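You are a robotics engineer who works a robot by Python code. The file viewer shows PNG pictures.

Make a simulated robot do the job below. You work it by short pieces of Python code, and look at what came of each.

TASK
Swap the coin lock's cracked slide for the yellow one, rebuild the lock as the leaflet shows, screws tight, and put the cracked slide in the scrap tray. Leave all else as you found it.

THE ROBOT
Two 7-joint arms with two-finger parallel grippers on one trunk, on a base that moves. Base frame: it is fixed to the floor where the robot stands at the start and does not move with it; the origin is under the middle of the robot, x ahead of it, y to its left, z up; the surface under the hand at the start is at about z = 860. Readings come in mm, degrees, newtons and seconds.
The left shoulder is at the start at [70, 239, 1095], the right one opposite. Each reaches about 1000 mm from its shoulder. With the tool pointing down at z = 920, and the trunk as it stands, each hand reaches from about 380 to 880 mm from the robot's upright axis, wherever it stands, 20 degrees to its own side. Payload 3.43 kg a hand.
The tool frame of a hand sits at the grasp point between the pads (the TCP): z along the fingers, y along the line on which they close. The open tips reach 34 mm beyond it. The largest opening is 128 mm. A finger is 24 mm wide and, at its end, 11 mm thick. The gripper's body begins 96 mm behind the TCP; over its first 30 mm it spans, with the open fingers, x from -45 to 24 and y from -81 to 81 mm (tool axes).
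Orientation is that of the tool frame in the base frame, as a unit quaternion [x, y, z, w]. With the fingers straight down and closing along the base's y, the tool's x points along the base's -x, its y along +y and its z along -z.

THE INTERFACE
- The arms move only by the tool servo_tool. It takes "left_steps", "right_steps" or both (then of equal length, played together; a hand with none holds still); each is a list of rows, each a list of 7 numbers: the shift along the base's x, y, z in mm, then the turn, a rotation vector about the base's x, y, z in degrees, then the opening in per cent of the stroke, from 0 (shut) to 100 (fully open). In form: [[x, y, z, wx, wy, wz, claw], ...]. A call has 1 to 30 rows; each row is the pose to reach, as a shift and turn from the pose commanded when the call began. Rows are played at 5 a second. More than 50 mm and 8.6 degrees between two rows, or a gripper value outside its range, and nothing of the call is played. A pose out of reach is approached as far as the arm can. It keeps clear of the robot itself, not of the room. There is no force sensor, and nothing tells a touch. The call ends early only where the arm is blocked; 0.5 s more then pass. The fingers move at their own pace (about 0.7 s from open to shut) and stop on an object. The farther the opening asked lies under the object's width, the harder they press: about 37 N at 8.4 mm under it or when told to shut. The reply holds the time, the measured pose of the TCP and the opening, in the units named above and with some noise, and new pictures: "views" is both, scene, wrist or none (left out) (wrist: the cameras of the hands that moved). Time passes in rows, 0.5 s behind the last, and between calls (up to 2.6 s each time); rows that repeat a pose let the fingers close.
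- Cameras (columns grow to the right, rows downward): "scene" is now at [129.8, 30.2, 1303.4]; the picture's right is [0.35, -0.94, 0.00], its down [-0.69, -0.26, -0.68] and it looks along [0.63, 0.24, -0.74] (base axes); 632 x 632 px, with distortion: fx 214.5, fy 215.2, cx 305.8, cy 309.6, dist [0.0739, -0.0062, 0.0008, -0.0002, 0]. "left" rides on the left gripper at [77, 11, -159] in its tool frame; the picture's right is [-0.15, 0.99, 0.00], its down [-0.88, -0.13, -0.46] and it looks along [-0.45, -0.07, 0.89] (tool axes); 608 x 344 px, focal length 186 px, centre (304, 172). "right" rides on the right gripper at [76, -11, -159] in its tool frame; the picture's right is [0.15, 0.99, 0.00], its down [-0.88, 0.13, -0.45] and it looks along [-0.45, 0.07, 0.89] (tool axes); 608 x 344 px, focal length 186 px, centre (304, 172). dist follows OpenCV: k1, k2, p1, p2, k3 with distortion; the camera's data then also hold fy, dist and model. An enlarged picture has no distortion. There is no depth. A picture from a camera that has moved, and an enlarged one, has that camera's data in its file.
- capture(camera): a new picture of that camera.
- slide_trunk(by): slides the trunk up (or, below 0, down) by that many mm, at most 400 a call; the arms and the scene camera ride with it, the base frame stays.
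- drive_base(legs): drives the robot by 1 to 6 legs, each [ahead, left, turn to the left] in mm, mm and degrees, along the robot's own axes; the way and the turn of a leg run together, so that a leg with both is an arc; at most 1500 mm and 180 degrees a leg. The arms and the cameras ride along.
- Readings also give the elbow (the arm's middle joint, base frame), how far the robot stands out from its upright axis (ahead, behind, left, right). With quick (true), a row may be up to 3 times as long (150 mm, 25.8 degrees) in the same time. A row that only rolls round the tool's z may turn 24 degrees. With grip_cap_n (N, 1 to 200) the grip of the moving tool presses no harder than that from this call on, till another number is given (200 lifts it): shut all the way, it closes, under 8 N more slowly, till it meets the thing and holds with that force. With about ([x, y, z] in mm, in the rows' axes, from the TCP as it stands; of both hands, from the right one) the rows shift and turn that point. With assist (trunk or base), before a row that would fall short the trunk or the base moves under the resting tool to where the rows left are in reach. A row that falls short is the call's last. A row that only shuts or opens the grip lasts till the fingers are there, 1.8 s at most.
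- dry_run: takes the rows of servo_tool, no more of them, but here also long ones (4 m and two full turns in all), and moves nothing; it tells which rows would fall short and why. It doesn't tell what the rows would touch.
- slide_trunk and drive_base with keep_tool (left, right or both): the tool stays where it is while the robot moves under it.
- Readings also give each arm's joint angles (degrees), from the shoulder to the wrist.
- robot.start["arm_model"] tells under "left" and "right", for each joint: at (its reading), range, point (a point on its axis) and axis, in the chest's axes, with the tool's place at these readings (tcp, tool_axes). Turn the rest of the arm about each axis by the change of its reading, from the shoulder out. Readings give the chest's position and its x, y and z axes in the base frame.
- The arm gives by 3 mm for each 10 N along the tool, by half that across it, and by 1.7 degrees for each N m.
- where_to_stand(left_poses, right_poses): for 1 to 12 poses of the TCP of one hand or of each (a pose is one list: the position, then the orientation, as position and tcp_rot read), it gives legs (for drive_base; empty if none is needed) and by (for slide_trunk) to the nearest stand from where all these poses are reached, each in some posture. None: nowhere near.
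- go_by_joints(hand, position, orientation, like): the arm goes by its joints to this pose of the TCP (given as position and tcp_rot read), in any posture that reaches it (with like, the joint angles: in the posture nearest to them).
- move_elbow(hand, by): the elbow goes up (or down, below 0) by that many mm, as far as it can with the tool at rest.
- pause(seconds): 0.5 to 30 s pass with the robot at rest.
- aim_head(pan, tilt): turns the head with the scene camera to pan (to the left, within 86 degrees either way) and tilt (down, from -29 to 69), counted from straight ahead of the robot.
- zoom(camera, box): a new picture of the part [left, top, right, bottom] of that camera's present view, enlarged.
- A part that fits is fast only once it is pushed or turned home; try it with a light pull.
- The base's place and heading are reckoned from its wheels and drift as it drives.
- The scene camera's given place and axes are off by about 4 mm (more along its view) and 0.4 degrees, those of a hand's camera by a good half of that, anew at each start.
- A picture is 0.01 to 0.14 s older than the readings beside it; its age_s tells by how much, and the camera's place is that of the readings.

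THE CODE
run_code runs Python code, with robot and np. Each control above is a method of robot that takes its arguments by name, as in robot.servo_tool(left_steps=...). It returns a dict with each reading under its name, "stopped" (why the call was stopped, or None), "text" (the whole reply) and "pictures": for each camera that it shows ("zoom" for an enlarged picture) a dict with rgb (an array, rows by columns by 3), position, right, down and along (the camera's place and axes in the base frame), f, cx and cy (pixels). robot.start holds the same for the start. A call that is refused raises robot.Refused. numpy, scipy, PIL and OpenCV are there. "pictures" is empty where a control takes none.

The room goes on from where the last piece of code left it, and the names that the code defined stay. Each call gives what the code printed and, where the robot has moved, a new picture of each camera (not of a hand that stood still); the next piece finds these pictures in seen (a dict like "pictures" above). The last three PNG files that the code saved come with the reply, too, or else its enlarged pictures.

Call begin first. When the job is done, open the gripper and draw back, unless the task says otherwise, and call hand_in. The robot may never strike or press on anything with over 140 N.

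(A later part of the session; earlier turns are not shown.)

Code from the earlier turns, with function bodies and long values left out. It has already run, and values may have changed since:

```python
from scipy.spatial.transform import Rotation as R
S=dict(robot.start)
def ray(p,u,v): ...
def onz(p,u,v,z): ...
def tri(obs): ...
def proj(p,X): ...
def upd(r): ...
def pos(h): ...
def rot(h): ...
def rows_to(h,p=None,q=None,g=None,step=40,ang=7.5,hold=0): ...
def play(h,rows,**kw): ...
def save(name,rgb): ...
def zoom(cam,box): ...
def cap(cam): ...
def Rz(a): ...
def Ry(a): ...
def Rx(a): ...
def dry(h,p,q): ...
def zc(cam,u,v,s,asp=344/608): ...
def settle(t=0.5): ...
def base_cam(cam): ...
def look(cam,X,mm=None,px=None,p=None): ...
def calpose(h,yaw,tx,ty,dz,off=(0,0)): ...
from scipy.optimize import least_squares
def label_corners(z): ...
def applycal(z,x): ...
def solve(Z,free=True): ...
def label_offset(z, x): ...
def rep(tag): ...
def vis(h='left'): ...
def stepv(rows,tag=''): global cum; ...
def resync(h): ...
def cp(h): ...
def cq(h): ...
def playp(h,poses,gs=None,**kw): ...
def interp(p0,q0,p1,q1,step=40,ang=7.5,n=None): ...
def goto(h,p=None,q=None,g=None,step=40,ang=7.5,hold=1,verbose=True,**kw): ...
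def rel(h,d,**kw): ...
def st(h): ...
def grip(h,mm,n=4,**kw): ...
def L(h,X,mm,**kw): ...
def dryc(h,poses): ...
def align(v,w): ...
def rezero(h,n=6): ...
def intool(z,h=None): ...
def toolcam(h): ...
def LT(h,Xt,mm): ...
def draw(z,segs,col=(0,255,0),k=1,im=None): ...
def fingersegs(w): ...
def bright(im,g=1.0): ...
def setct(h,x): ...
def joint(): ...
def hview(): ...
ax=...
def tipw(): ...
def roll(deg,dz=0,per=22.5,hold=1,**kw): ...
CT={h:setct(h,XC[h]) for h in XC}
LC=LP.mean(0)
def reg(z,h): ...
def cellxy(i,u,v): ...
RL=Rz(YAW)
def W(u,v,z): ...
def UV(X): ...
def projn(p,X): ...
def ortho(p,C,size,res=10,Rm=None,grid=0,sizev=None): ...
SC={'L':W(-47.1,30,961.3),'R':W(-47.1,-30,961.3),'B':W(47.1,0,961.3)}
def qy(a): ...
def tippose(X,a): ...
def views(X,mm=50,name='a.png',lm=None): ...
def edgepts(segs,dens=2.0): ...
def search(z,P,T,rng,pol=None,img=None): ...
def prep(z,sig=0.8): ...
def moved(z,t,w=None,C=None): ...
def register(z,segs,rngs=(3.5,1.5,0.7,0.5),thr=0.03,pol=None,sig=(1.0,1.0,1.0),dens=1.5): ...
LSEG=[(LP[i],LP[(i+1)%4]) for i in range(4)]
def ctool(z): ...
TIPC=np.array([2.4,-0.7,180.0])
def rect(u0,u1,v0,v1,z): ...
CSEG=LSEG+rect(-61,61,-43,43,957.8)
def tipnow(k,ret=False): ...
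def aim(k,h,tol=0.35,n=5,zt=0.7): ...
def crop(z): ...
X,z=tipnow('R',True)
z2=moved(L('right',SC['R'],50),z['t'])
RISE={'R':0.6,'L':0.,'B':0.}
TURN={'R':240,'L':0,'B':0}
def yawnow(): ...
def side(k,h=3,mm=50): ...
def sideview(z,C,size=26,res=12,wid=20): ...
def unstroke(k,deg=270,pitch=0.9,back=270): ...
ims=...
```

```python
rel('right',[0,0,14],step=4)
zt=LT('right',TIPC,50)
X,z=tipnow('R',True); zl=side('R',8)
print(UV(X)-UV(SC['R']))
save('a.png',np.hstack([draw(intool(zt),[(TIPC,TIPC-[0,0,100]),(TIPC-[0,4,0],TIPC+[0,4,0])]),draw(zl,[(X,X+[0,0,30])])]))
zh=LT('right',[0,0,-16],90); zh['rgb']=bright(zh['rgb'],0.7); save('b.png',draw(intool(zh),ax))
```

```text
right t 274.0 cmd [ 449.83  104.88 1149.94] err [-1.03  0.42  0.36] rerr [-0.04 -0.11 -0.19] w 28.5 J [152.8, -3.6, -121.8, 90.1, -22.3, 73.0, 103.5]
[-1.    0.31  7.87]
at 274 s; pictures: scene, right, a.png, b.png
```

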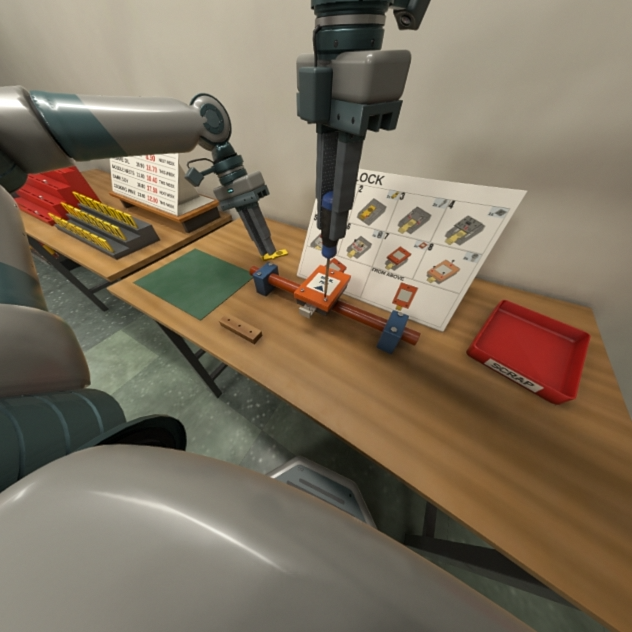

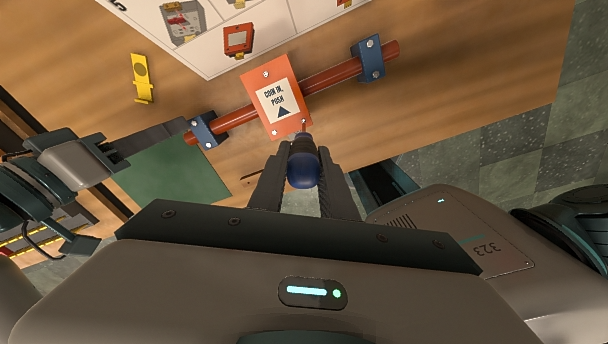

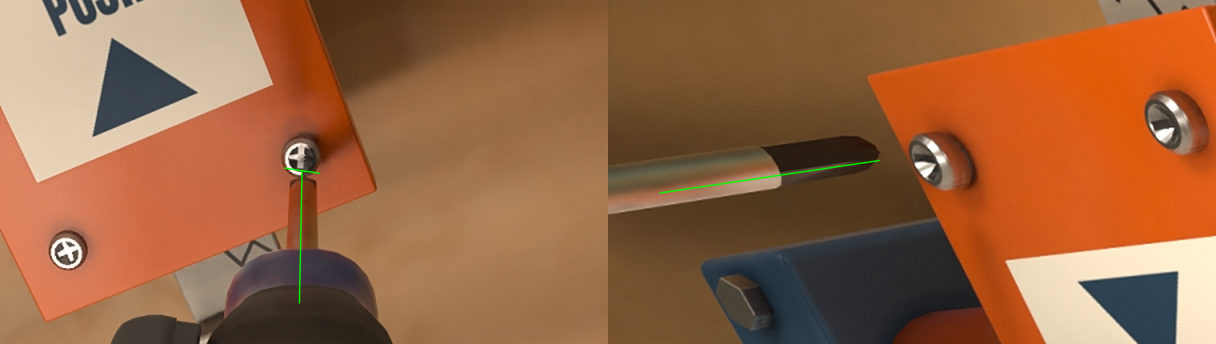

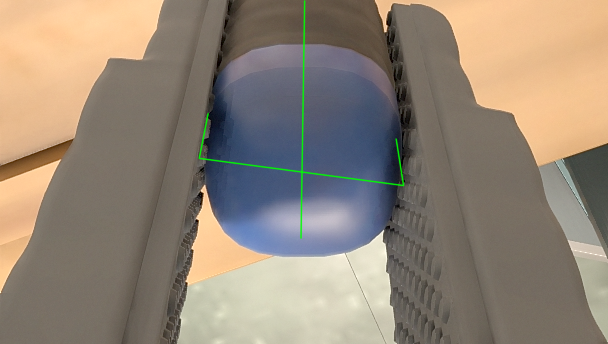

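```python
TIPC=np.array([1.2,-0.2,180.0])
def seat(k,press=4.5,tries=3):
    for i in range(tries):
        X=aim(k,RISE[k]+2.5,n=4,tol=0.45)
        if X is None: return False
        rel('right',[0,0,-3.5],step=1.75,verbose=False); X=tipnow(k); e=UV(X)-UV(SC[k]); print('  entering',e)
        rel('right',[*(-(X-SC[k])[:2]*0.6),SC[k][2]+RISE[k]-3-press-X[2]],step=2.5,verbose=False)
        X=tipnow(k); e=UV(X)-UV(SC[k]); print('seated',e,'err',pos('right')-cp('right'))
        if e[2]-RISE[k]<-1.6: return True
        print('not seated'); rel('right',[0,0,press+6],step=3,verbose=False)
    return False
def unstroke(k,deg=270,pitch=0.9,back=270):
    if not seat(k): return [sideview(side(k),SC[k]+[0,0,5])]
    a0=sideview(side(k),SC[k]+[0,0,5])
    r=roll(-deg,dz=pitch*deg/360,per=15); RISE[k]+=pitch*deg/360; TURN[k]+=deg
    print('turned',TURN[k],'err',pos('right')-cp('right'),S['right_joint angles'])
    a1=sideview(side(k),SC[k]+[0,0,5])
    rel('right',[0,0,14],step=3,verbose=False)
    a2=sideview(side(k),SC[k]+[0,0,5])
    if back: roll(back)
    return [a0,a1,a2]
ims=unstroke('R')
save('a.png',np.hstack(ims))
```

```text
aim R err(uvz) [-2.29  0.49  4.07] (263, 436, 0.068) [0.36 1.3  0.44]
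  aim R err(uvz) [-0.43 -0.32 -0.07] (270, 436, 0.062) [-1.45 -0.64 -0.53]
  aim R err(uvz) [ 0.17 -0.41  0.23] (270, 436, 0.062) [ 0.31  0.79 -0.53]
  entering [ 1.15 -0.38  0.82]
seated [ 0.61 -0.02 -1.61] err [-1.04 -0.22  4.62]
turned 780 err [-0.84  0.88  5.75] [118.7, 2.2, -78.0, 91.1, -61.3, 101.4, -134.3]
at 286 s; pictures: scene, a.png
```

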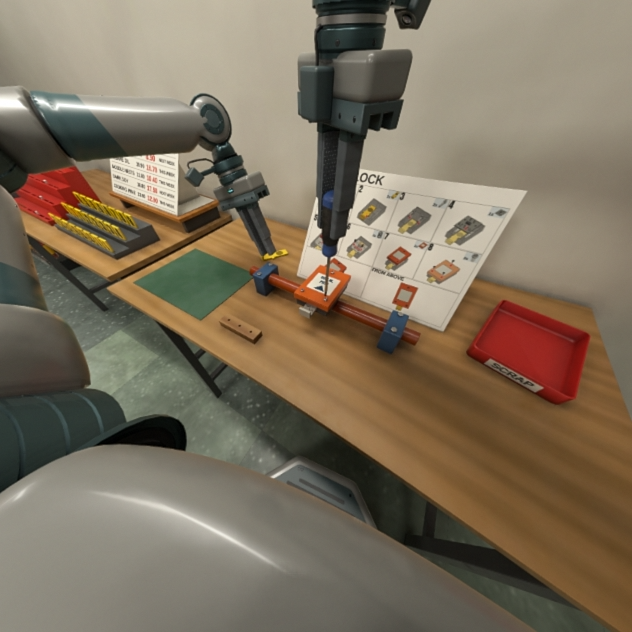

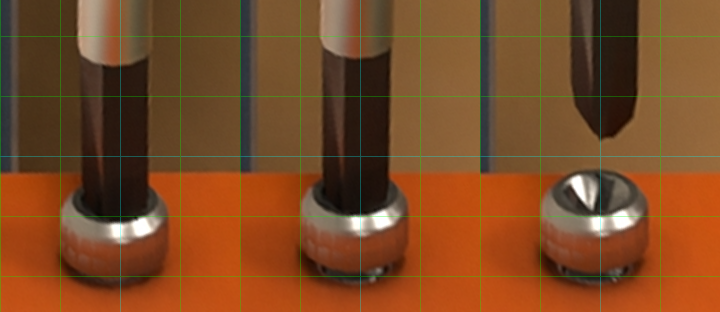

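```python
ims=unstroke('R',pitch=0.8)
if len(ims)==3: ims+=unstroke('R',pitch=0.8)
save('a.png',np.hstack(ims))
```

```text
aim R err(uvz) [0.3  1.58 3.95] (272, 436, 0.064) [ 0.03  0.22 -0.2 ]
  aim R err(uvz) [ 0.18 -0.63 -0.6 ] (278, 436, 0.055) [-0.27  0.82 -0.03]
  aim R err(uvz) [ 0.13 -0.58  0.36] (279, 436, 0.057) [0.41 1.02 0.22]
  aim R err(uvz) [0.36 0.48 0.03] (271, 436, 0.057) [-0.98  0.86 -0.9 ]
  entering [0.22 0.66 1.03]
seated [ 0.65 -0.05 -1.  ] err [-0.58  1.64  5.69]
turned 1050 err [-0.58  1.44  4.29] [119.1, 2.4, -78.3, 91.3, -61.1, 100.9, -134.3]
  aim R err(uvz) [-0.13 -0.17  3.62] (274, 436, 0.063) [-0.64  0.77 -0.37]
  aim R err(uvz) [-1.14  0.2  -0.35] (273, 436, 0.073) [-0.32 -0.74  0.74]
  aim R err(uvz) [-0.53 -0.33  0.62] (276, 436, 0.055) [-1.09  0.3  -0.98]
  aim R err(uvz) [0.84 0.6  0.25] (272, 436, 0.058) [-0.42  1.22 -0.4 ]
  entering [0.68 0.47 1.16]
seated [ 0.56  0.08 -0.23] err [-0.12  0.75  4.82]
turned 1320 err [-0.62  1.05  4.52] [118.8, 2.5, -77.9, 91.0, -61.0, 101.2, -134.3]
at 311 s; pictures: scene, a.png
```

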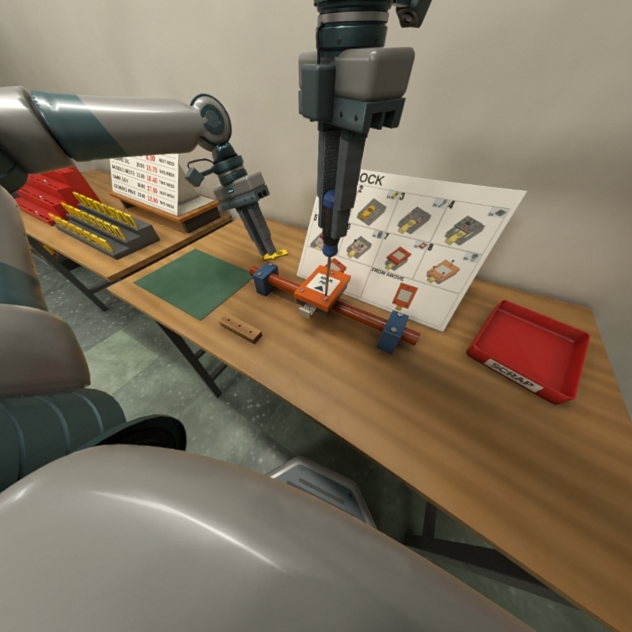

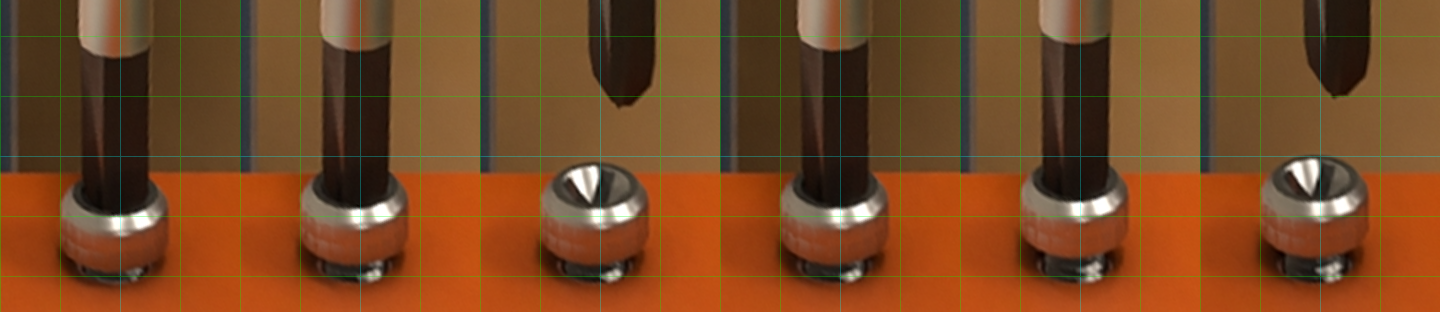

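```python
TIPC=np.array([0.8,-0.1,180.0])
ims=unstroke('R',pitch=0.8)
save('a.png',np.hstack(ims))
```

```text
aim R err(uvz) [0.16 0.22 4.17] (279, 436, 0.06) [-0.09 -0.49 -0.02]
  aim R err(uvz) [ 0.21 -0.49 -0.42] (281, 436, 0.055) [ 0.11  1.65 -0.45]
  aim R err(uvz) [ 0.24 -0.11 -0.08] (272, 436, 0.055) [ 0.2  -1.06 -1.68]
  entering [-0.35 -0.1   3.21]
seated [0.25 0.01 0.14] err [-0.15 -0.2   5.32]
turned 1590 err [0.75 0.3  5.02] [118.3, 2.3, -77.4, 90.7, -61.3, 101.8, -134.5]
at 323 s; pictures: scene, a.png
```

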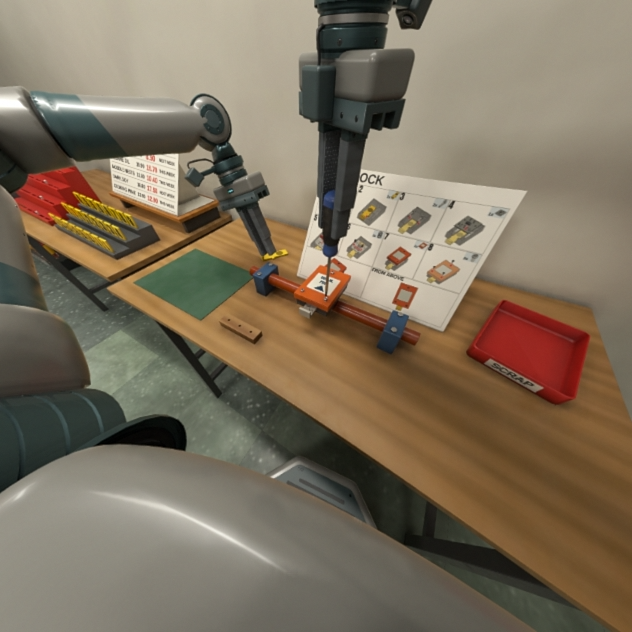

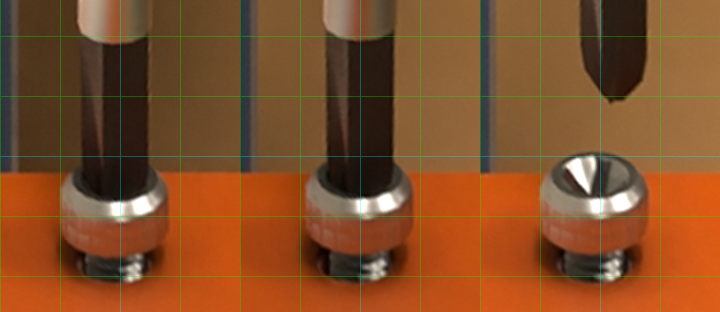

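```python
RISE['R']=3.2
ims=unstroke('R',pitch=0.0)
save('a.png',np.hstack(ims))
```

```text
aim R err(uvz) [0.14 0.46 3.29] (273, 436, 0.056) [-0.46 -0.02 -0.64]
  aim R err(uvz) [-0.36 -0.18 -0.02] (260, 436, 0.074) [-0.89  0.43 -2.01]
  entering [-0.7  -0.75  2.48]
seated [ 0.04 -0.45  0.54] err [-1.62  0.77  5.08]
turned 1860 err [0.78 0.17 5.28] [118.4, 2.6, -77.7, 90.9, -61.1, 101.4, -134.4]
at 335 s; pictures: scene, a.png
```

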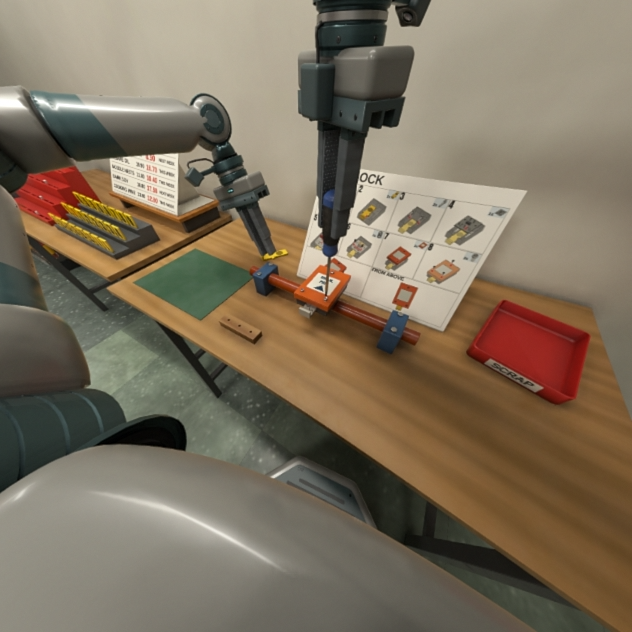

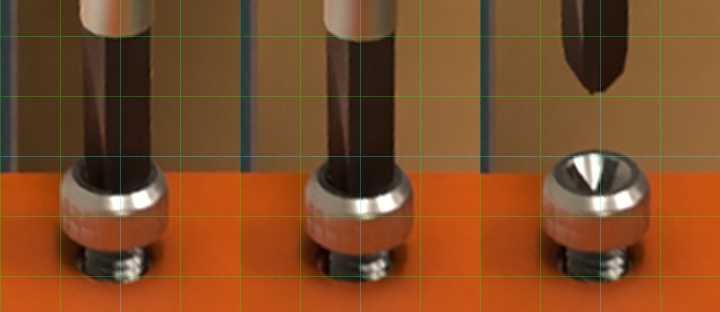

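```python
def hover(k,a,h=14):
    p,q=tippose(SC[k]+[0,0,h],a); goto('right',p,q,step=20,verbose=False)
rel('right',[0,0,8],verbose=False); roll(-30); print(yawnow())
hover('L',-180)
ims=unstroke('L',deg=240,pitch=0.8)
for i in range(2):
    if len(ims)%3: break
    ims+=unstroke('L',pitch=0.8)
save('a.png',np.hstack(ims[:1]+ims[2::3]+ims[-1:]))
```

```text
179.99999999999991
  aim L err(uvz) [-0.44 -0.83  8.42] (274, 436, 0.094) [-0.88 -0.62 -0.81]
  aim L err(uvz) [-0.83  0.1  -0.38] (275, 436, 0.101) [ 0.26  1.05 -1.59]
  aim L err(uvz) [-0.31  0.15 -0.46] (263, 436, 0.09) [-0.28  0.88 -2.61]
  entering [-0.19  0.58 -1.26]
seated [ 0.22 -0.21 -2.74] err [-0.57  0.06  3.05]
turned 240 err [0.43 2.46 3.71] [118.8, -5.4, -79.1, 80.1, -62.6, 101.6, -137.8]
  aim L err(uvz) [ 1.11 -0.17  5.25] (257, 436, 0.074) [-0.47  0.38 -1.57]
  aim L err(uvz) [ 0.7   0.01 -0.38] (280, 436, 0.07) [ 0.31 -0.5  -1.24]
  aim L err(uvz) [-0.31 -0.31  0.44] (243, 436, 0.087) [ 0.11  0.26 -2.3 ]
  entering [-0.28 -0.76 -0.85]
seated [ 0.24 -0.03 -2.68] err [-1.41  0.18  3.88]
turned 510 err [-0.11  1.48  3.68] [119.2, -5.7, -79.1, 80.5, -62.9, 101.6, -137.4]
  aim L err(uvz) [-0.78  0.31  4.76] (271, 436, 0.062) [-0.8   0.69 -1.86]
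  aim L err(uvz) [ 0.15 -0.12 -1.  ] (285, 436, 0.085) [ 0.93  0.85 -2.6 ]
  aim L err(uvz) [-0.15 -0.71 -0.39] (260, 436, 0.073) [-0.6   0.07 -0.93]
  aim L err(uvz) [-0.48  0.48  0.34] (270, 436, 0.063) [-0.33 -0.38 -2.06]
  entering [ 0.14 -0.28  0.52]
seated [ 0.29 -0.02 -2.07] err [-0.59 -0.41  4.52]
turned 780 err [-1.59 -0.81  3.02] [119.8, -5.3, -80.2, 80.5, -61.9, 100.5, -138.1]
at 374 s; pictures: scene, right, a.png
```

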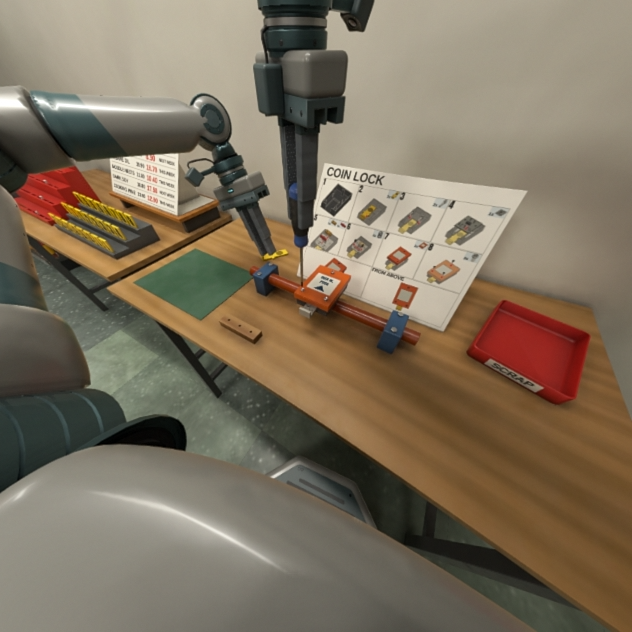

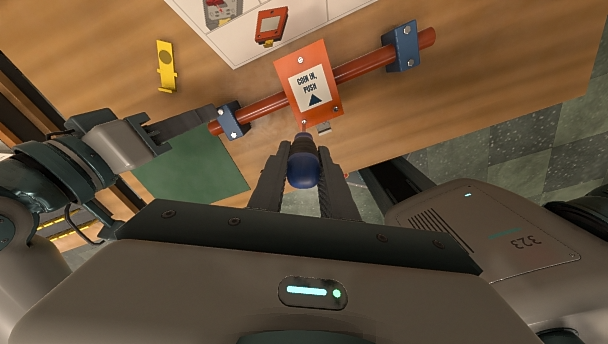

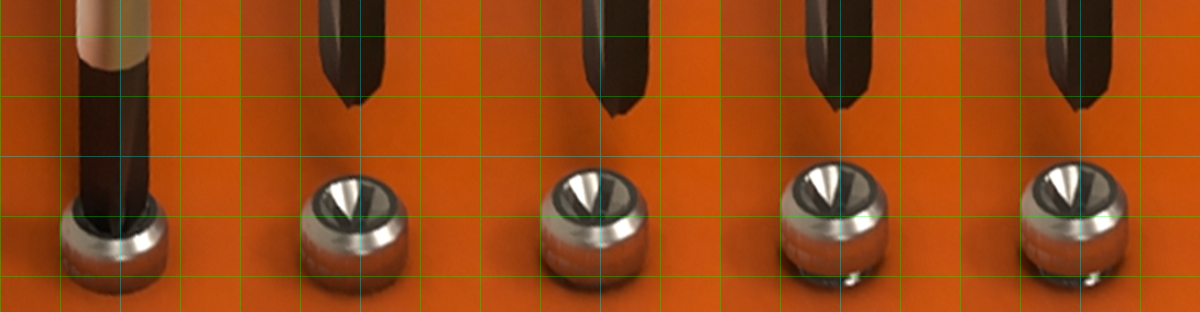

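```python
ims=[]
for pt in (0.8,0.8,0.4,0.0):
    if len(ims)%3: break
    ims+=unstroke('L',pitch=pt)
save('a.png',np.hstack(ims[2::3]+ims[-1:]))
```

```text
aim L err(uvz) [-0.11  0.89  4.48] (286, 436, 0.084) [ 0.47  0.66 -1.24]
  aim L err(uvz) [-0.11  0.32 -0.13] (277, 436, 0.063) [ 0.27  0.99 -1.7 ]
  entering [0.23 0.22 0.82]
seated [ 0.25 -0.02 -1.4 ] err [-1.18 -0.01  4.19]
turned 1050 err [-0.18  0.69  4.49] [119.8, -5.2, -80.0, 80.5, -62.0, 100.6, -138.0]
  aim L err(uvz) [-0.41  0.51  3.97] (283, 436, 0.078) [-0.8  -0.29 -0.1 ]
  aim L err(uvz) [ 0.33 -0.65 -0.46] (268, 436, 0.06) [-0.26  0.99 -2.52]
  aim L err(uvz) [0.37 0.59 0.43] (251, 436, 0.079) [-0.86 -1.   -1.04]
  aim L err(uvz) [ 0.45 -0.33  0.17] (271, 436, 0.066) [-0.67 -0.17 -1.47]
  entering [-0.18 -0.63  1.39]
seated [ 0.28 -0.05 -0.74] err [-0.51  0.37  3.99]
turned 1320 err [-0.31  0.67  4.59] [119.6, -5.3, -79.3, 80.3, -62.3, 101.2, -137.7]
  aim L err(uvz) [-1.36 -0.21  3.75] (277, 436, 0.076) [-0.32  0.16 -1.33]
  aim L err(uvz) [0.01 0.66 0.31] (279, 436, 0.067) [-0.68 -0.96 -1.4 ]
  aim L err(uvz) [ 0.59 -0.81  0.12] (272, 436, 0.068) [-0.73 -0.29 -2.04]
  aim L err(uvz) [ 0.81  0.02 -0.29] (271, 436, 0.072) [-0.92 -0.15 -1.64]
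  entering [0.51 0.43 1.19]
seated [ 0.28 -0.   -0.18] err [-0.59  1.2   4.94]
turned 1590 err [-0.09  0.7   4.94] [119.6, -5.2, -79.6, 80.2, -61.9, 100.9, -138.1]
  aim L err(uvz) [-0.2  -0.15  4.45] (267, 436, 0.065) [ 0.18 -0.08 -1.21]
  aim L err(uvz) [ 0.92 -0.16 -0.1 ] (287, 436, 0.071) [ 1.17 -0.17 -1.22]
  aim L err(uvz) [ 0.21 -0.3   0.7 ] (280, 436, 0.067) [ 1.1   0.33 -1.1 ]
  aim L err(uvz) [-0.57  0.01  0.58] (278, 436, 0.063) [ 1.03  0.34 -1.05]
  entering [-0.36  0.33  2.67]
seated [ 0.09  0.35 -0.01] err [-0.18  0.19  6.41]
turned 1860 err [-0.08  0.39  6.41] [119.8, -5.5, -79.9, 79.9, -61.9, 101.0, -138.2]
at 423 s; pictures: scene, a.png
```

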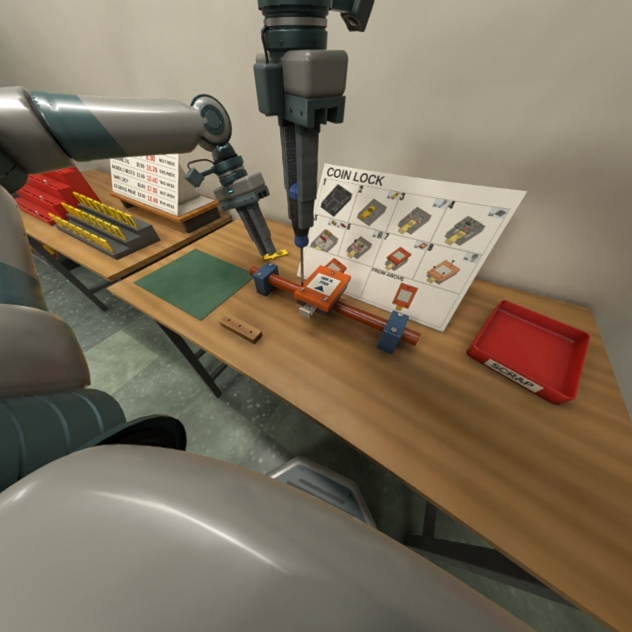

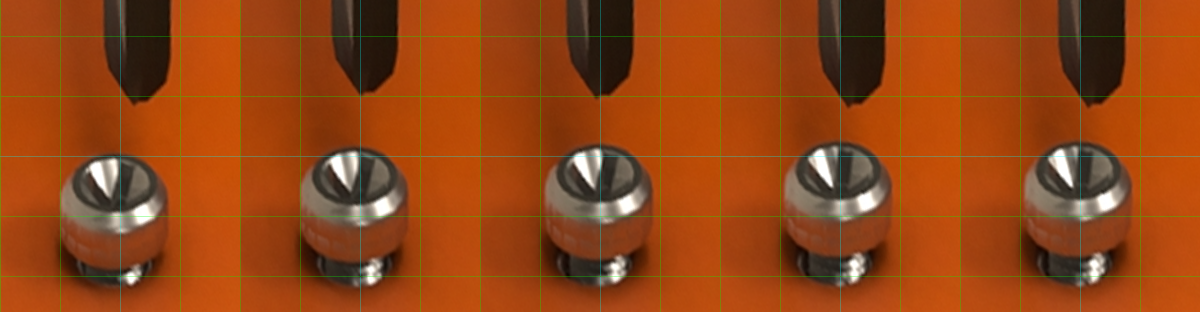

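```python
rel('right',[0,0,10],verbose=False); roll(-120); print(yawnow())
hover('B',-90,20)
ims=unstroke('B',deg=120,pitch=0.8)
print(yawnow(),S['right_joint angles'])
if len(ims)==3: ims+=unstroke('B',pitch=0.8)
save('a.png',np.hstack(ims))
```

```text
-89.99999999999997
  aim B err(uvz) [-1.26 -0.   13.32] (320, 436, 0.124) [-0.2   0.15 -2.69]
  aim B err(uvz) [0.61 0.39 0.78] (292, 436, 0.116) [-0.4   0.42 -2.  ]
  aim B err(uvz) [-0.35  0.22  0.23] (295, 436, 0.133) [-0.1  -0.51 -3.23]
  entering [-0.33  0.16 -0.92]
seated [-0.4  -0.33 -3.18] err [-0.15  0.51  3.73]
turned 120 err [-0.25  1.71  3.76] [117.9, -1.1, -84.3, 71.9, -64.5, 102.4, -121.8]
120.00000000000001 [146.4, -10.7, -132.6, 70.5, -18.1, 78.9, 119.8]
  aim B err(uvz) [ 1.14 -0.97  4.14] (254, 436, 0.098) [ 0.07  0.18 -2.03]
  aim B err(uvz) [0.22 0.26 0.59] (251, 436, 0.089) [-1.71  0.04 -1.83]
  entering [0.57 0.02 0.26]
seated [-0.58  0.17 -3.02] err [-0.37  0.69  5.1 ]
turned 390 err [-0.97  3.09  5.4 ] [118.5, -1.6, -84.8, 71.3, -64.3, 102.6, -121.7]
at 450 s; pictures: scene, right, a.png
```

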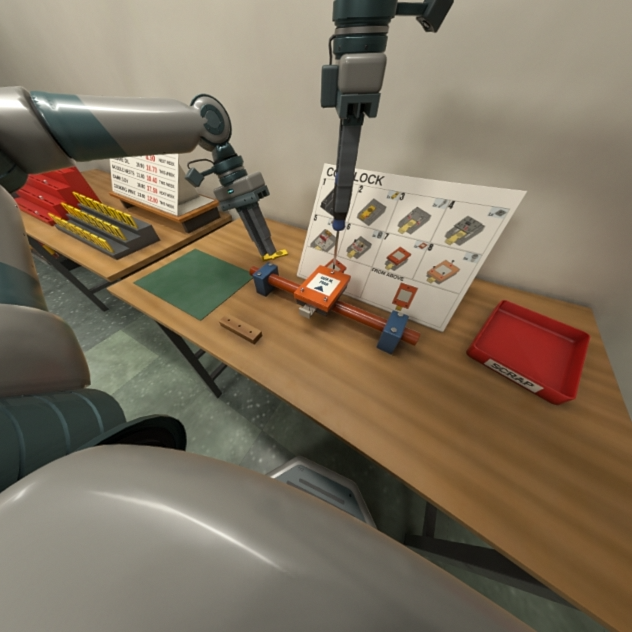

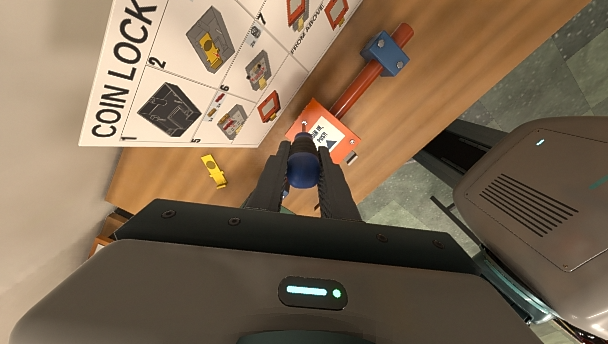

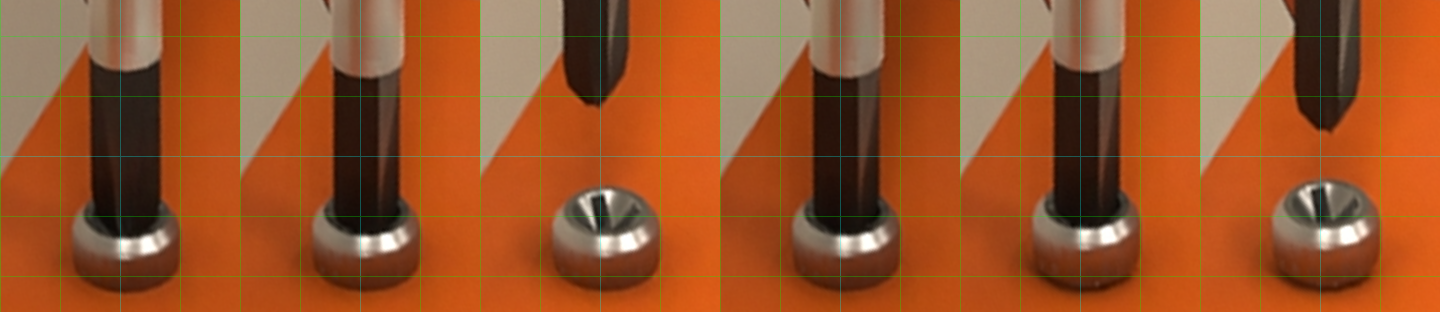

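```python
SC={'L':W(-46.7,30,961.3),'R':W(-46.7,-30,961.3),'B':W(46.6,0,961.3)}
ims=[]
for pt in (0.8,0.8,0.8,0.7,0.0):
    if len(ims)%3: break
    ims+=unstroke('B',pitch=pt)
save('a.png',np.hstack(ims[2::3]+ims[-2:-1]))
```

```text
aim B err(uvz) [ 1.47 -0.88  3.  ] (259, 436, 0.089) [-0.6   0.17 -2.29]
  aim B err(uvz) [0.72 0.4  0.77] (262, 436, 0.091) [-0.44 -0.6  -2.75]
  aim B err(uvz) [-0.27  0.91 -0.24] (263, 436, 0.1) [-1.2   1.6  -1.64]
  aim B err(uvz) [-0.32 -0.14 -0.69] (265, 436, 0.098) [-0.68  0.31 -2.06]
  entering [-0.12  0.1  -0.23]
seated [-0.12  0.18 -2.61] err [0.99 1.19 4.32]
turned 660 err [-0.61  0.39  3.52] [117.8, -1.3, -83.4, 72.5, -65.6, 103.0, -120.7]
  aim B err(uvz) [-1.27 -0.75  3.47] (263, 436, 0.1) [-1.36 -0.82 -2.4 ]
  aim B err(uvz) [-0.89 -0.15  0.78] (256, 436, 0.073) [-1.1   0.92 -1.39]
  aim B err(uvz) [0.31 0.25 0.07] (256, 436, 0.1) [-0.4   0.14 -2.24]
  entering [0.91 0.16 0.96]
seated [-0.12  0.23 -1.66] err [-1.57  0.19  5.31]
turned 930 err [ 0.33 -0.51  5.31] [118.5, -1.4, -84.8, 71.5, -64.2, 102.5, -121.8]
  aim B err(uvz) [0.31 0.87 3.6 ] (266, 436, 0.09) [-0.33  0.06 -1.26]
  aim B err(uvz) [ 0.09 -0.31  0.21] (259, 436, 0.093) [-1.04  0.8  -2.33]
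  entering [ 0.35 -0.53  1.69]
seated [-0.22  0.14 -1.36] err [-0.35  1.04  4.53]
turned 1200 err [-0.35  0.74  5.83] [118.5, -1.3, -84.5, 71.8, -64.4, 102.5, -121.6]
  aim B err(uvz) [ 0.31 -1.13  2.85] (258, 436, 0.087) [-1.61 -0.18 -2.21]
  aim B err(uvz) [-0.65  0.66  0.05] (255, 436, 0.091) [-1.87  0.03 -1.32]
  aim B err(uvz) [-0.07 -0.13  0.15] (255, 436, 0.093) [-0.87  0.89 -1.2 ]
  entering [ 0.34 -0.39  1.91]
seated [-0.2   0.17 -0.6 ] err [-0.42  1.23  4.06]
turned 1470 err [0.08 0.33 4.53] [117.9, -1.5, -83.6, 71.4, -65.1, 103.3, -121.7]
  aim B err(uvz) [-0.4  -0.33  5.  ] (264, 436, 0.084) [-0.93  0.76 -1.14]
  aim B err(uvz) [ 0.9  -0.86  0.64] (251, 436, 0.088) [-0.72  0.75 -1.98]
  aim B err(uvz) [-0.34 -0.3  -0.76] (257, 436, 0.083) [-1.68  0.2  -3.1 ]
  aim B err(uvz) [ 0.05  0.73 -0.46] (266, 436, 0.099) [-1.38 -0.12 -2.57]
  entering [0.24 1.28 1.79]
seated [-0.19  0.85  0.03] err [-1.41  1.11  4.34]
turned 1740 err [1.09 0.81 3.84] [118.6, -1.6, -84.6, 71.4, -64.3, 102.7, -121.6]
at 509 s; pictures: scene, right, a.png
```

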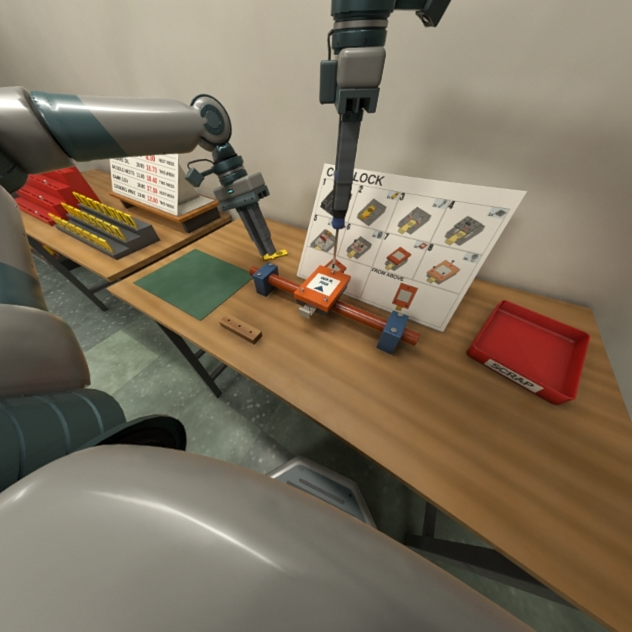

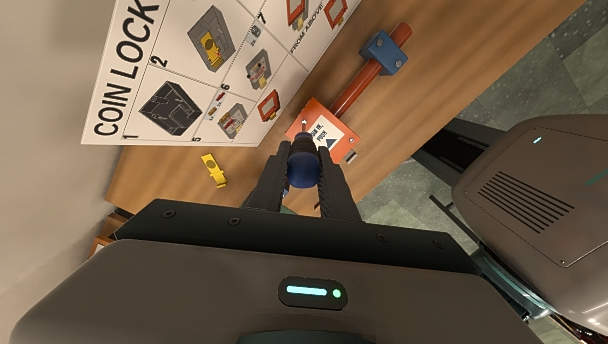

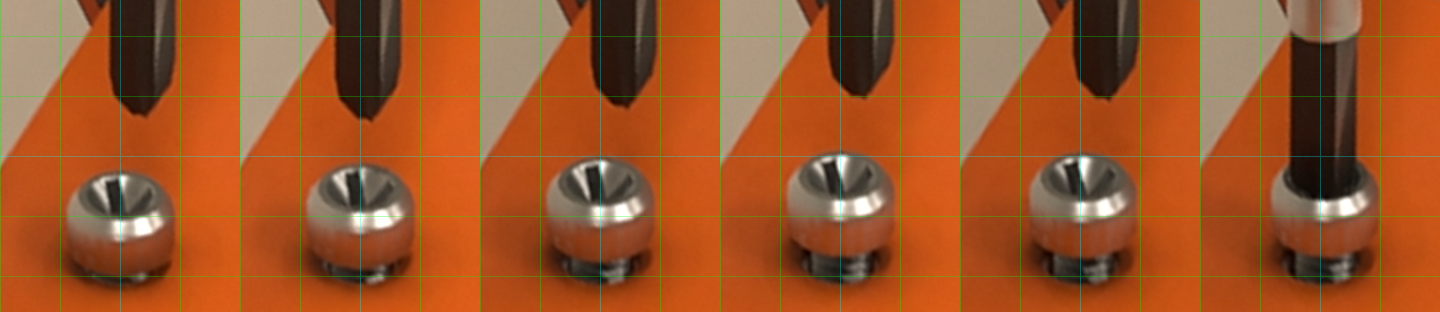

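```python
def campose(h,p,q):
    M=(q*CT[h][1]).as_matrix(); return dict(position=np.array(p)+q.apply(CT[h][0]),right=M[:,0],down=M[:,1],along=M[:,2],f=185.6,cx=304.,cy=172.)
best=[]
for a_ in range(-240,61,10):
    c=campose('right',W(-50,-290,1062),qy(a_)); P=np.array([W(u,v,z) for u in(-90,65) for v in (-45,45) for z in (925,985)]); uv=projn(c,P)
    ok=(uv[:,0].min()>5)&(uv[:,0].max()<603)&(uv[:,1].min()>5)&(uv[:,1].max()<339)
    if ok: best.append((a_,round(float((W(0,0,945)-c['position'])@c['along']))))
print(best)
rel('right',[0,0,30],verbose=False); roll(-60)
goto('right',W(-50,-200,1190),qy(-180)); 
ROBS=(W(-50,-290,1062),qy(-170))
goto('right',*ROBS)
def occl(z,P):
    """points hidden by own gripper"""
    h=z['cam']; p,q=ctool(z); Pt=q.inv().apply(P-p); c=CT[h][0]; w=z.get('w',S[h+'_width'])/2
    boxes=[((-46,-105,-220),(26,105,-94))]
    for sg in (-1,1):
        for (z0,z1,t) in ((8,35,13),(-20,8,17),(-96,-20,25)):
            y=sorted((sg*(w-0.7),sg*(w+t))); boxes.append(((-13.5,y[0],z0),(13.5,y[1],z1)))
    hid=np.zeros(len(P),bool); D=Pt-c
    for lo,hi in boxes:
        t1=(np.array(lo)-c)/D; t2=(np.array(hi)-c)/D
        tn=np.minimum(t1,t2).max(1); tf=np.maximum(t1,t2).min(1); hid|=(tn<tf)&(tn<1)&(tf>0)
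    return hid
def register(z,segs,rngs=(3.5,1.5,0.7,0.5),thr=0.03,pol=None,sig=(1.0,1.0,1.0),dens=1.5,mask=None):
    prep(z); P,T,I=edgepts(segs,dens)
    keep=~occl(z,P) if z.get('cam') in CT else np.ones(len(P),bool)
    if mask is not None: keep&=~mask(z,P)
    P,T,I=P[keep],T[keep],I[keep]
    t=np.zeros(3); C=P.mean(0); sc=z['f']/((C-z['position'])@z['along'])
    for rg in rngs:
        m,n,g=search(moved(z,t),P,T,max(2,rg*sc),None if pol is None else np.array(pol)[I]); ok=g>thr; k=np.sqrt(min(1,60/max(1,ok.sum())))
        def res(t): return np.r_[((projn(moved(z,t),P[ok])-m[ok])*n[ok]).sum(1)/sc/0.15*k,t/np.array(sig)*0.3]
        s=least_squares(res,t,loss='cauchy',f_scale=max(1,rg)*0.7*k); t=s.x
    r=np.abs(((projn(moved(z,t),P[ok])-m[ok])*n[ok]).sum(1)/sc)
    o=moved(z,t); o['t']=t; o['fit']=(int((r<0.2).sum()),len(P),round(float(np.median(r)),3)); return o
grip('left',22,n=1)
goto('left',W(0,150,1040),qy(-40))
goto('left',SC['R']+[0,0,34+25],qy(-90))
z=register(L('left',LC,230),CSEG); print(z['t'],z['fit'])
zo=register(L('right',LC,230),LSEG); print(zo['t'],zo['fit'])
save('a.png',np.hstack([draw(z,CSEG),draw(zo,CSEG)]))
```

```text
[(-240, 371), (-230, 352), (-220, 331), (-210, 309), (-200, 286), (-10, 299), (0, 322), (10, 344), (20, 363), (30, 381), (40, 395), (50, 406), (60, 412)]
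right t 513.1 cmd [ 418.18  -62.98 1190.  ] err [-0.58  1.48  0.6 ] rerr [-0.1   0.12 -0.47] w 28.5 J [149.3, 22.7, -109.3, 106.5, -36.5, 85.0, 82.5]
right t 514.6 cmd [ 401.52 -151.42 1062.  ] err [-2.82  0.32 -1.6 ] rerr [ 0.23 -0.   -0.13] w 28.5 J [142.9, 36.4, -114.5, 129.0, -50.7, 74.4, 78.5]
left t 517.2 cmd [ 532.12  271.71 1040.  ] err [ 1.18 -1.31  0.1 ] rerr [ 0.16 -0.46  0.26] w 21.7 J [128.3, 48.0, -111.5, 110.2, 115.4, -89.1, 6.8]
left t 519.2 cmd [ 452.9   103.47 1020.3 ] err [ 1.2  -0.47 -0.5 ] rerr [-0.21 -0.47 -0.04] w 21.7 J [122.4, 31.5, -100.0, 121.8, 116.8, -82.2, -14.5]
[-0.2  -1.   -1.51] (297, 395, 0.094)
[-1.24  1.62 -1.4 ] (70, 160, 0.035)
at 519 s; pictures: scene, right, left, a.png
```

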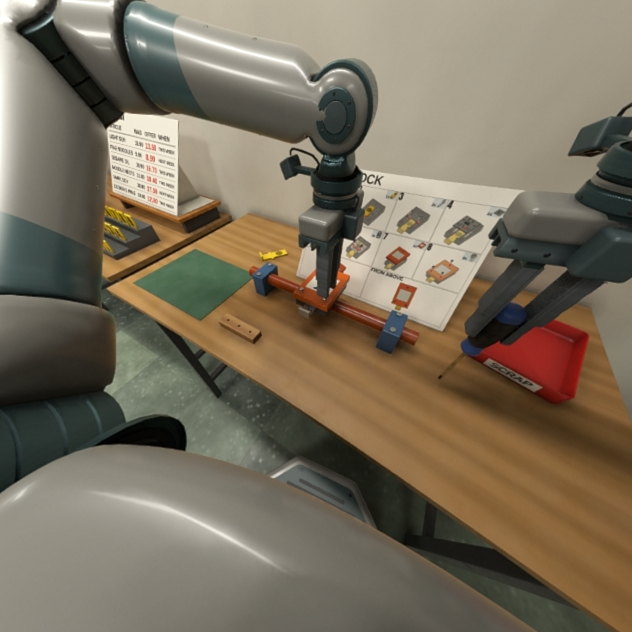

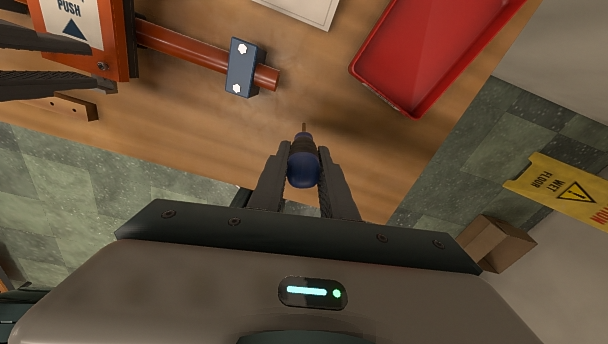

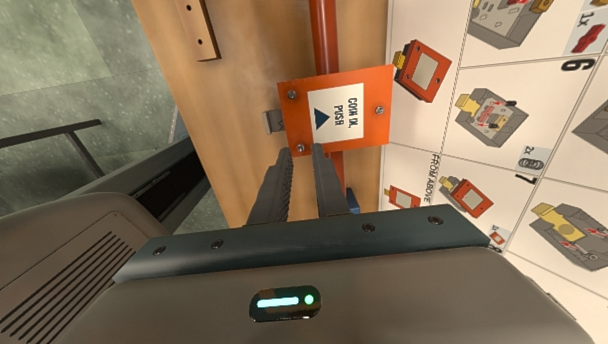

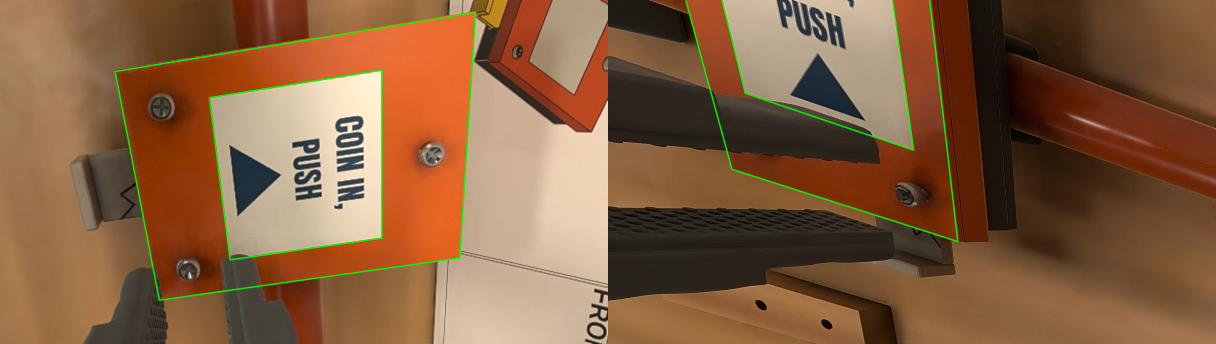

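```python
ROBS=(W(-70,-280,1062),qy(-200)); goto('right',*ROBS,verbose=False)
def regcover(h='left'): return register(L(h,LC,230),CSEG)
def servo(target,reg,tol=0.3,zt=0.5,n=6,h='left',off=np.zeros(3),minfit=50,step=4,quiet=False):
    """bring tool point off (tool frame) to the world target, by pictures"""
    for i in range(n):
        z=reg(); p,q=ctool(z); e=np.array(target)-(p+q.apply(off))
        if not quiet or i==n-1: print('  servo err',RL.inv().apply(-e),z['fit'],z['t'])
        if z['fit'][0]<minfit: print('POOR FIT',z['fit']); z['ok']=False; return z
        z['ok']=True; z['e']=-e
        if np.linalg.norm(e[:2])<tol and abs(e[2])<zt:
            if quiet: print('  servo ok',RL.inv().apply(-e),z['fit'],z['t'])
            break
        if i<n-1:
            d=e*(1 if np.linalg.norm(e)>1.5 else 0.75)
            if abs(e[2])<zt*0.7: d[2]=0
            rel(h,d,step=step,verbose=False)
    return z
FT=np.array([0,0,34.])
z=servo(SC['R']+[0,0,8],regcover,off=FT,tol=0.6,zt=1)
z=servo([*SC['R'][:2],959.6],regcover,off=FT,tol=0.5)
def two(X,mm=50,z=None):
    a=L('left',X,mm); b=L('right',X,mm); return np.hstack([a['rgb'],b['rgb']])
save('a.png',two(SC['R']))
```

```text
servo err [ 1.75 -1.56 15.07] (295, 395, 0.131) [-0.2  -1.03 -1.45]
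  servo err [0.4  0.28 0.67] (291, 387, 0.107) [ 0.24 -0.7  -0.61]
  servo err [ 0.4   0.28 10.38] (288, 387, 0.111) [ 0.24 -0.7  -0.59]
  servo err [ 0.09  0.33 -0.51] (290, 372, 0.125) [-0.51 -0.57 -1.92]
  servo err [ 0.06  0.31 -0.68] (289, 371, 0.127) [-0.55 -0.65 -2.09]
  servo err [-0.81 -0.15  0.4 ] (284, 373, 0.128) [-0.7  -0.27 -1.65]
  servo err [ 0.01 -0.24  0.51] (266, 373, 0.154) [ 0.05 -0.71 -1.3 ]
  servo err [-0.16  0.3  -0.2 ] (290, 375, 0.117) [ 0.56  0.04 -0.72]
at 526 s; pictures: scene, right, left, a.png
```

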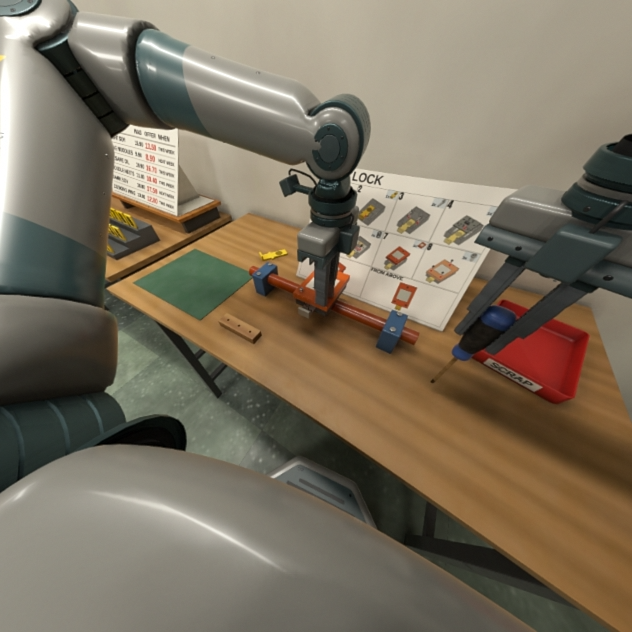

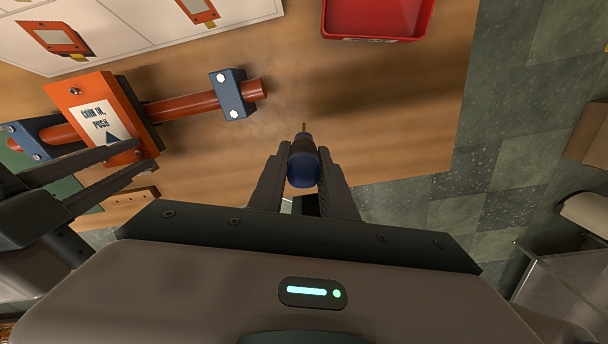

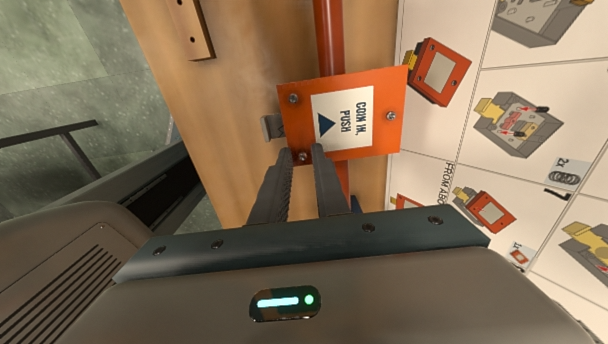

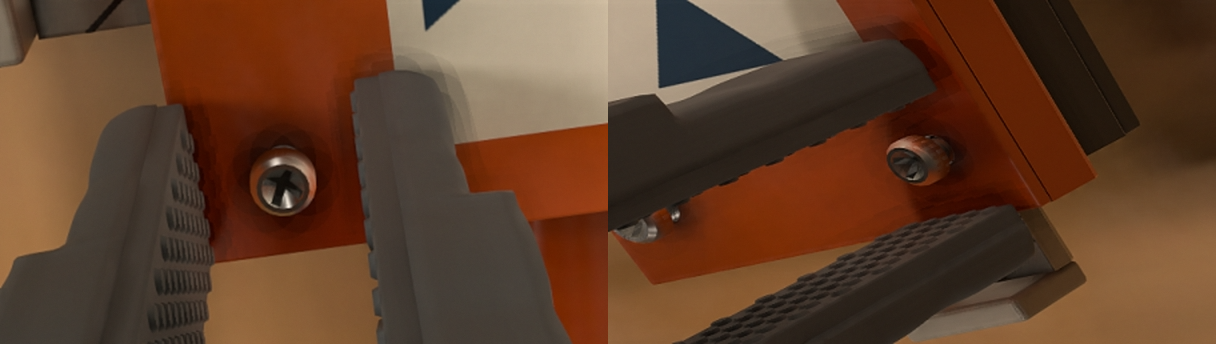

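```python
grip('left',0,n=7,grip_cap_n=15); st('left')
i0=two(SC['R'])
rel('left',[0,0,5],step=1.5); i1=two(SC['R'])
rel('left',[0,0,20],step=4); i2=two(SC['R']+[0,0,18])
save('a.png',np.vstack([i0,i1,i2]))
```

```text
left t 528.5 cmd [451.47 104.85 995.05] err [ 0.83  0.05 -0.05] rerr [-0.03 -0.32  0.12] w 8.4 J [120.9, 31.7, -101.8, 123.7, 114.2, -80.1, -13.4]
left t 529.8 cmd [ 451.47  104.85 1000.05] err [ 0.83 -0.65 -1.25] rerr [-0.19 -0.31  0.12] w 8.4 J [121.2, 31.7, -101.5, 123.4, 114.7, -80.4, -13.6]
left t 531.3 cmd [ 451.47  104.85 1020.05] err [ 0.83 -0.55 -1.15] rerr [-0.03 -0.32  0.12] w 8.4 J [122.5, 31.8, -100.0, 122.0, 117.0, -82.3, -14.6]
at 531 s; pictures: scene, left, a.png
```

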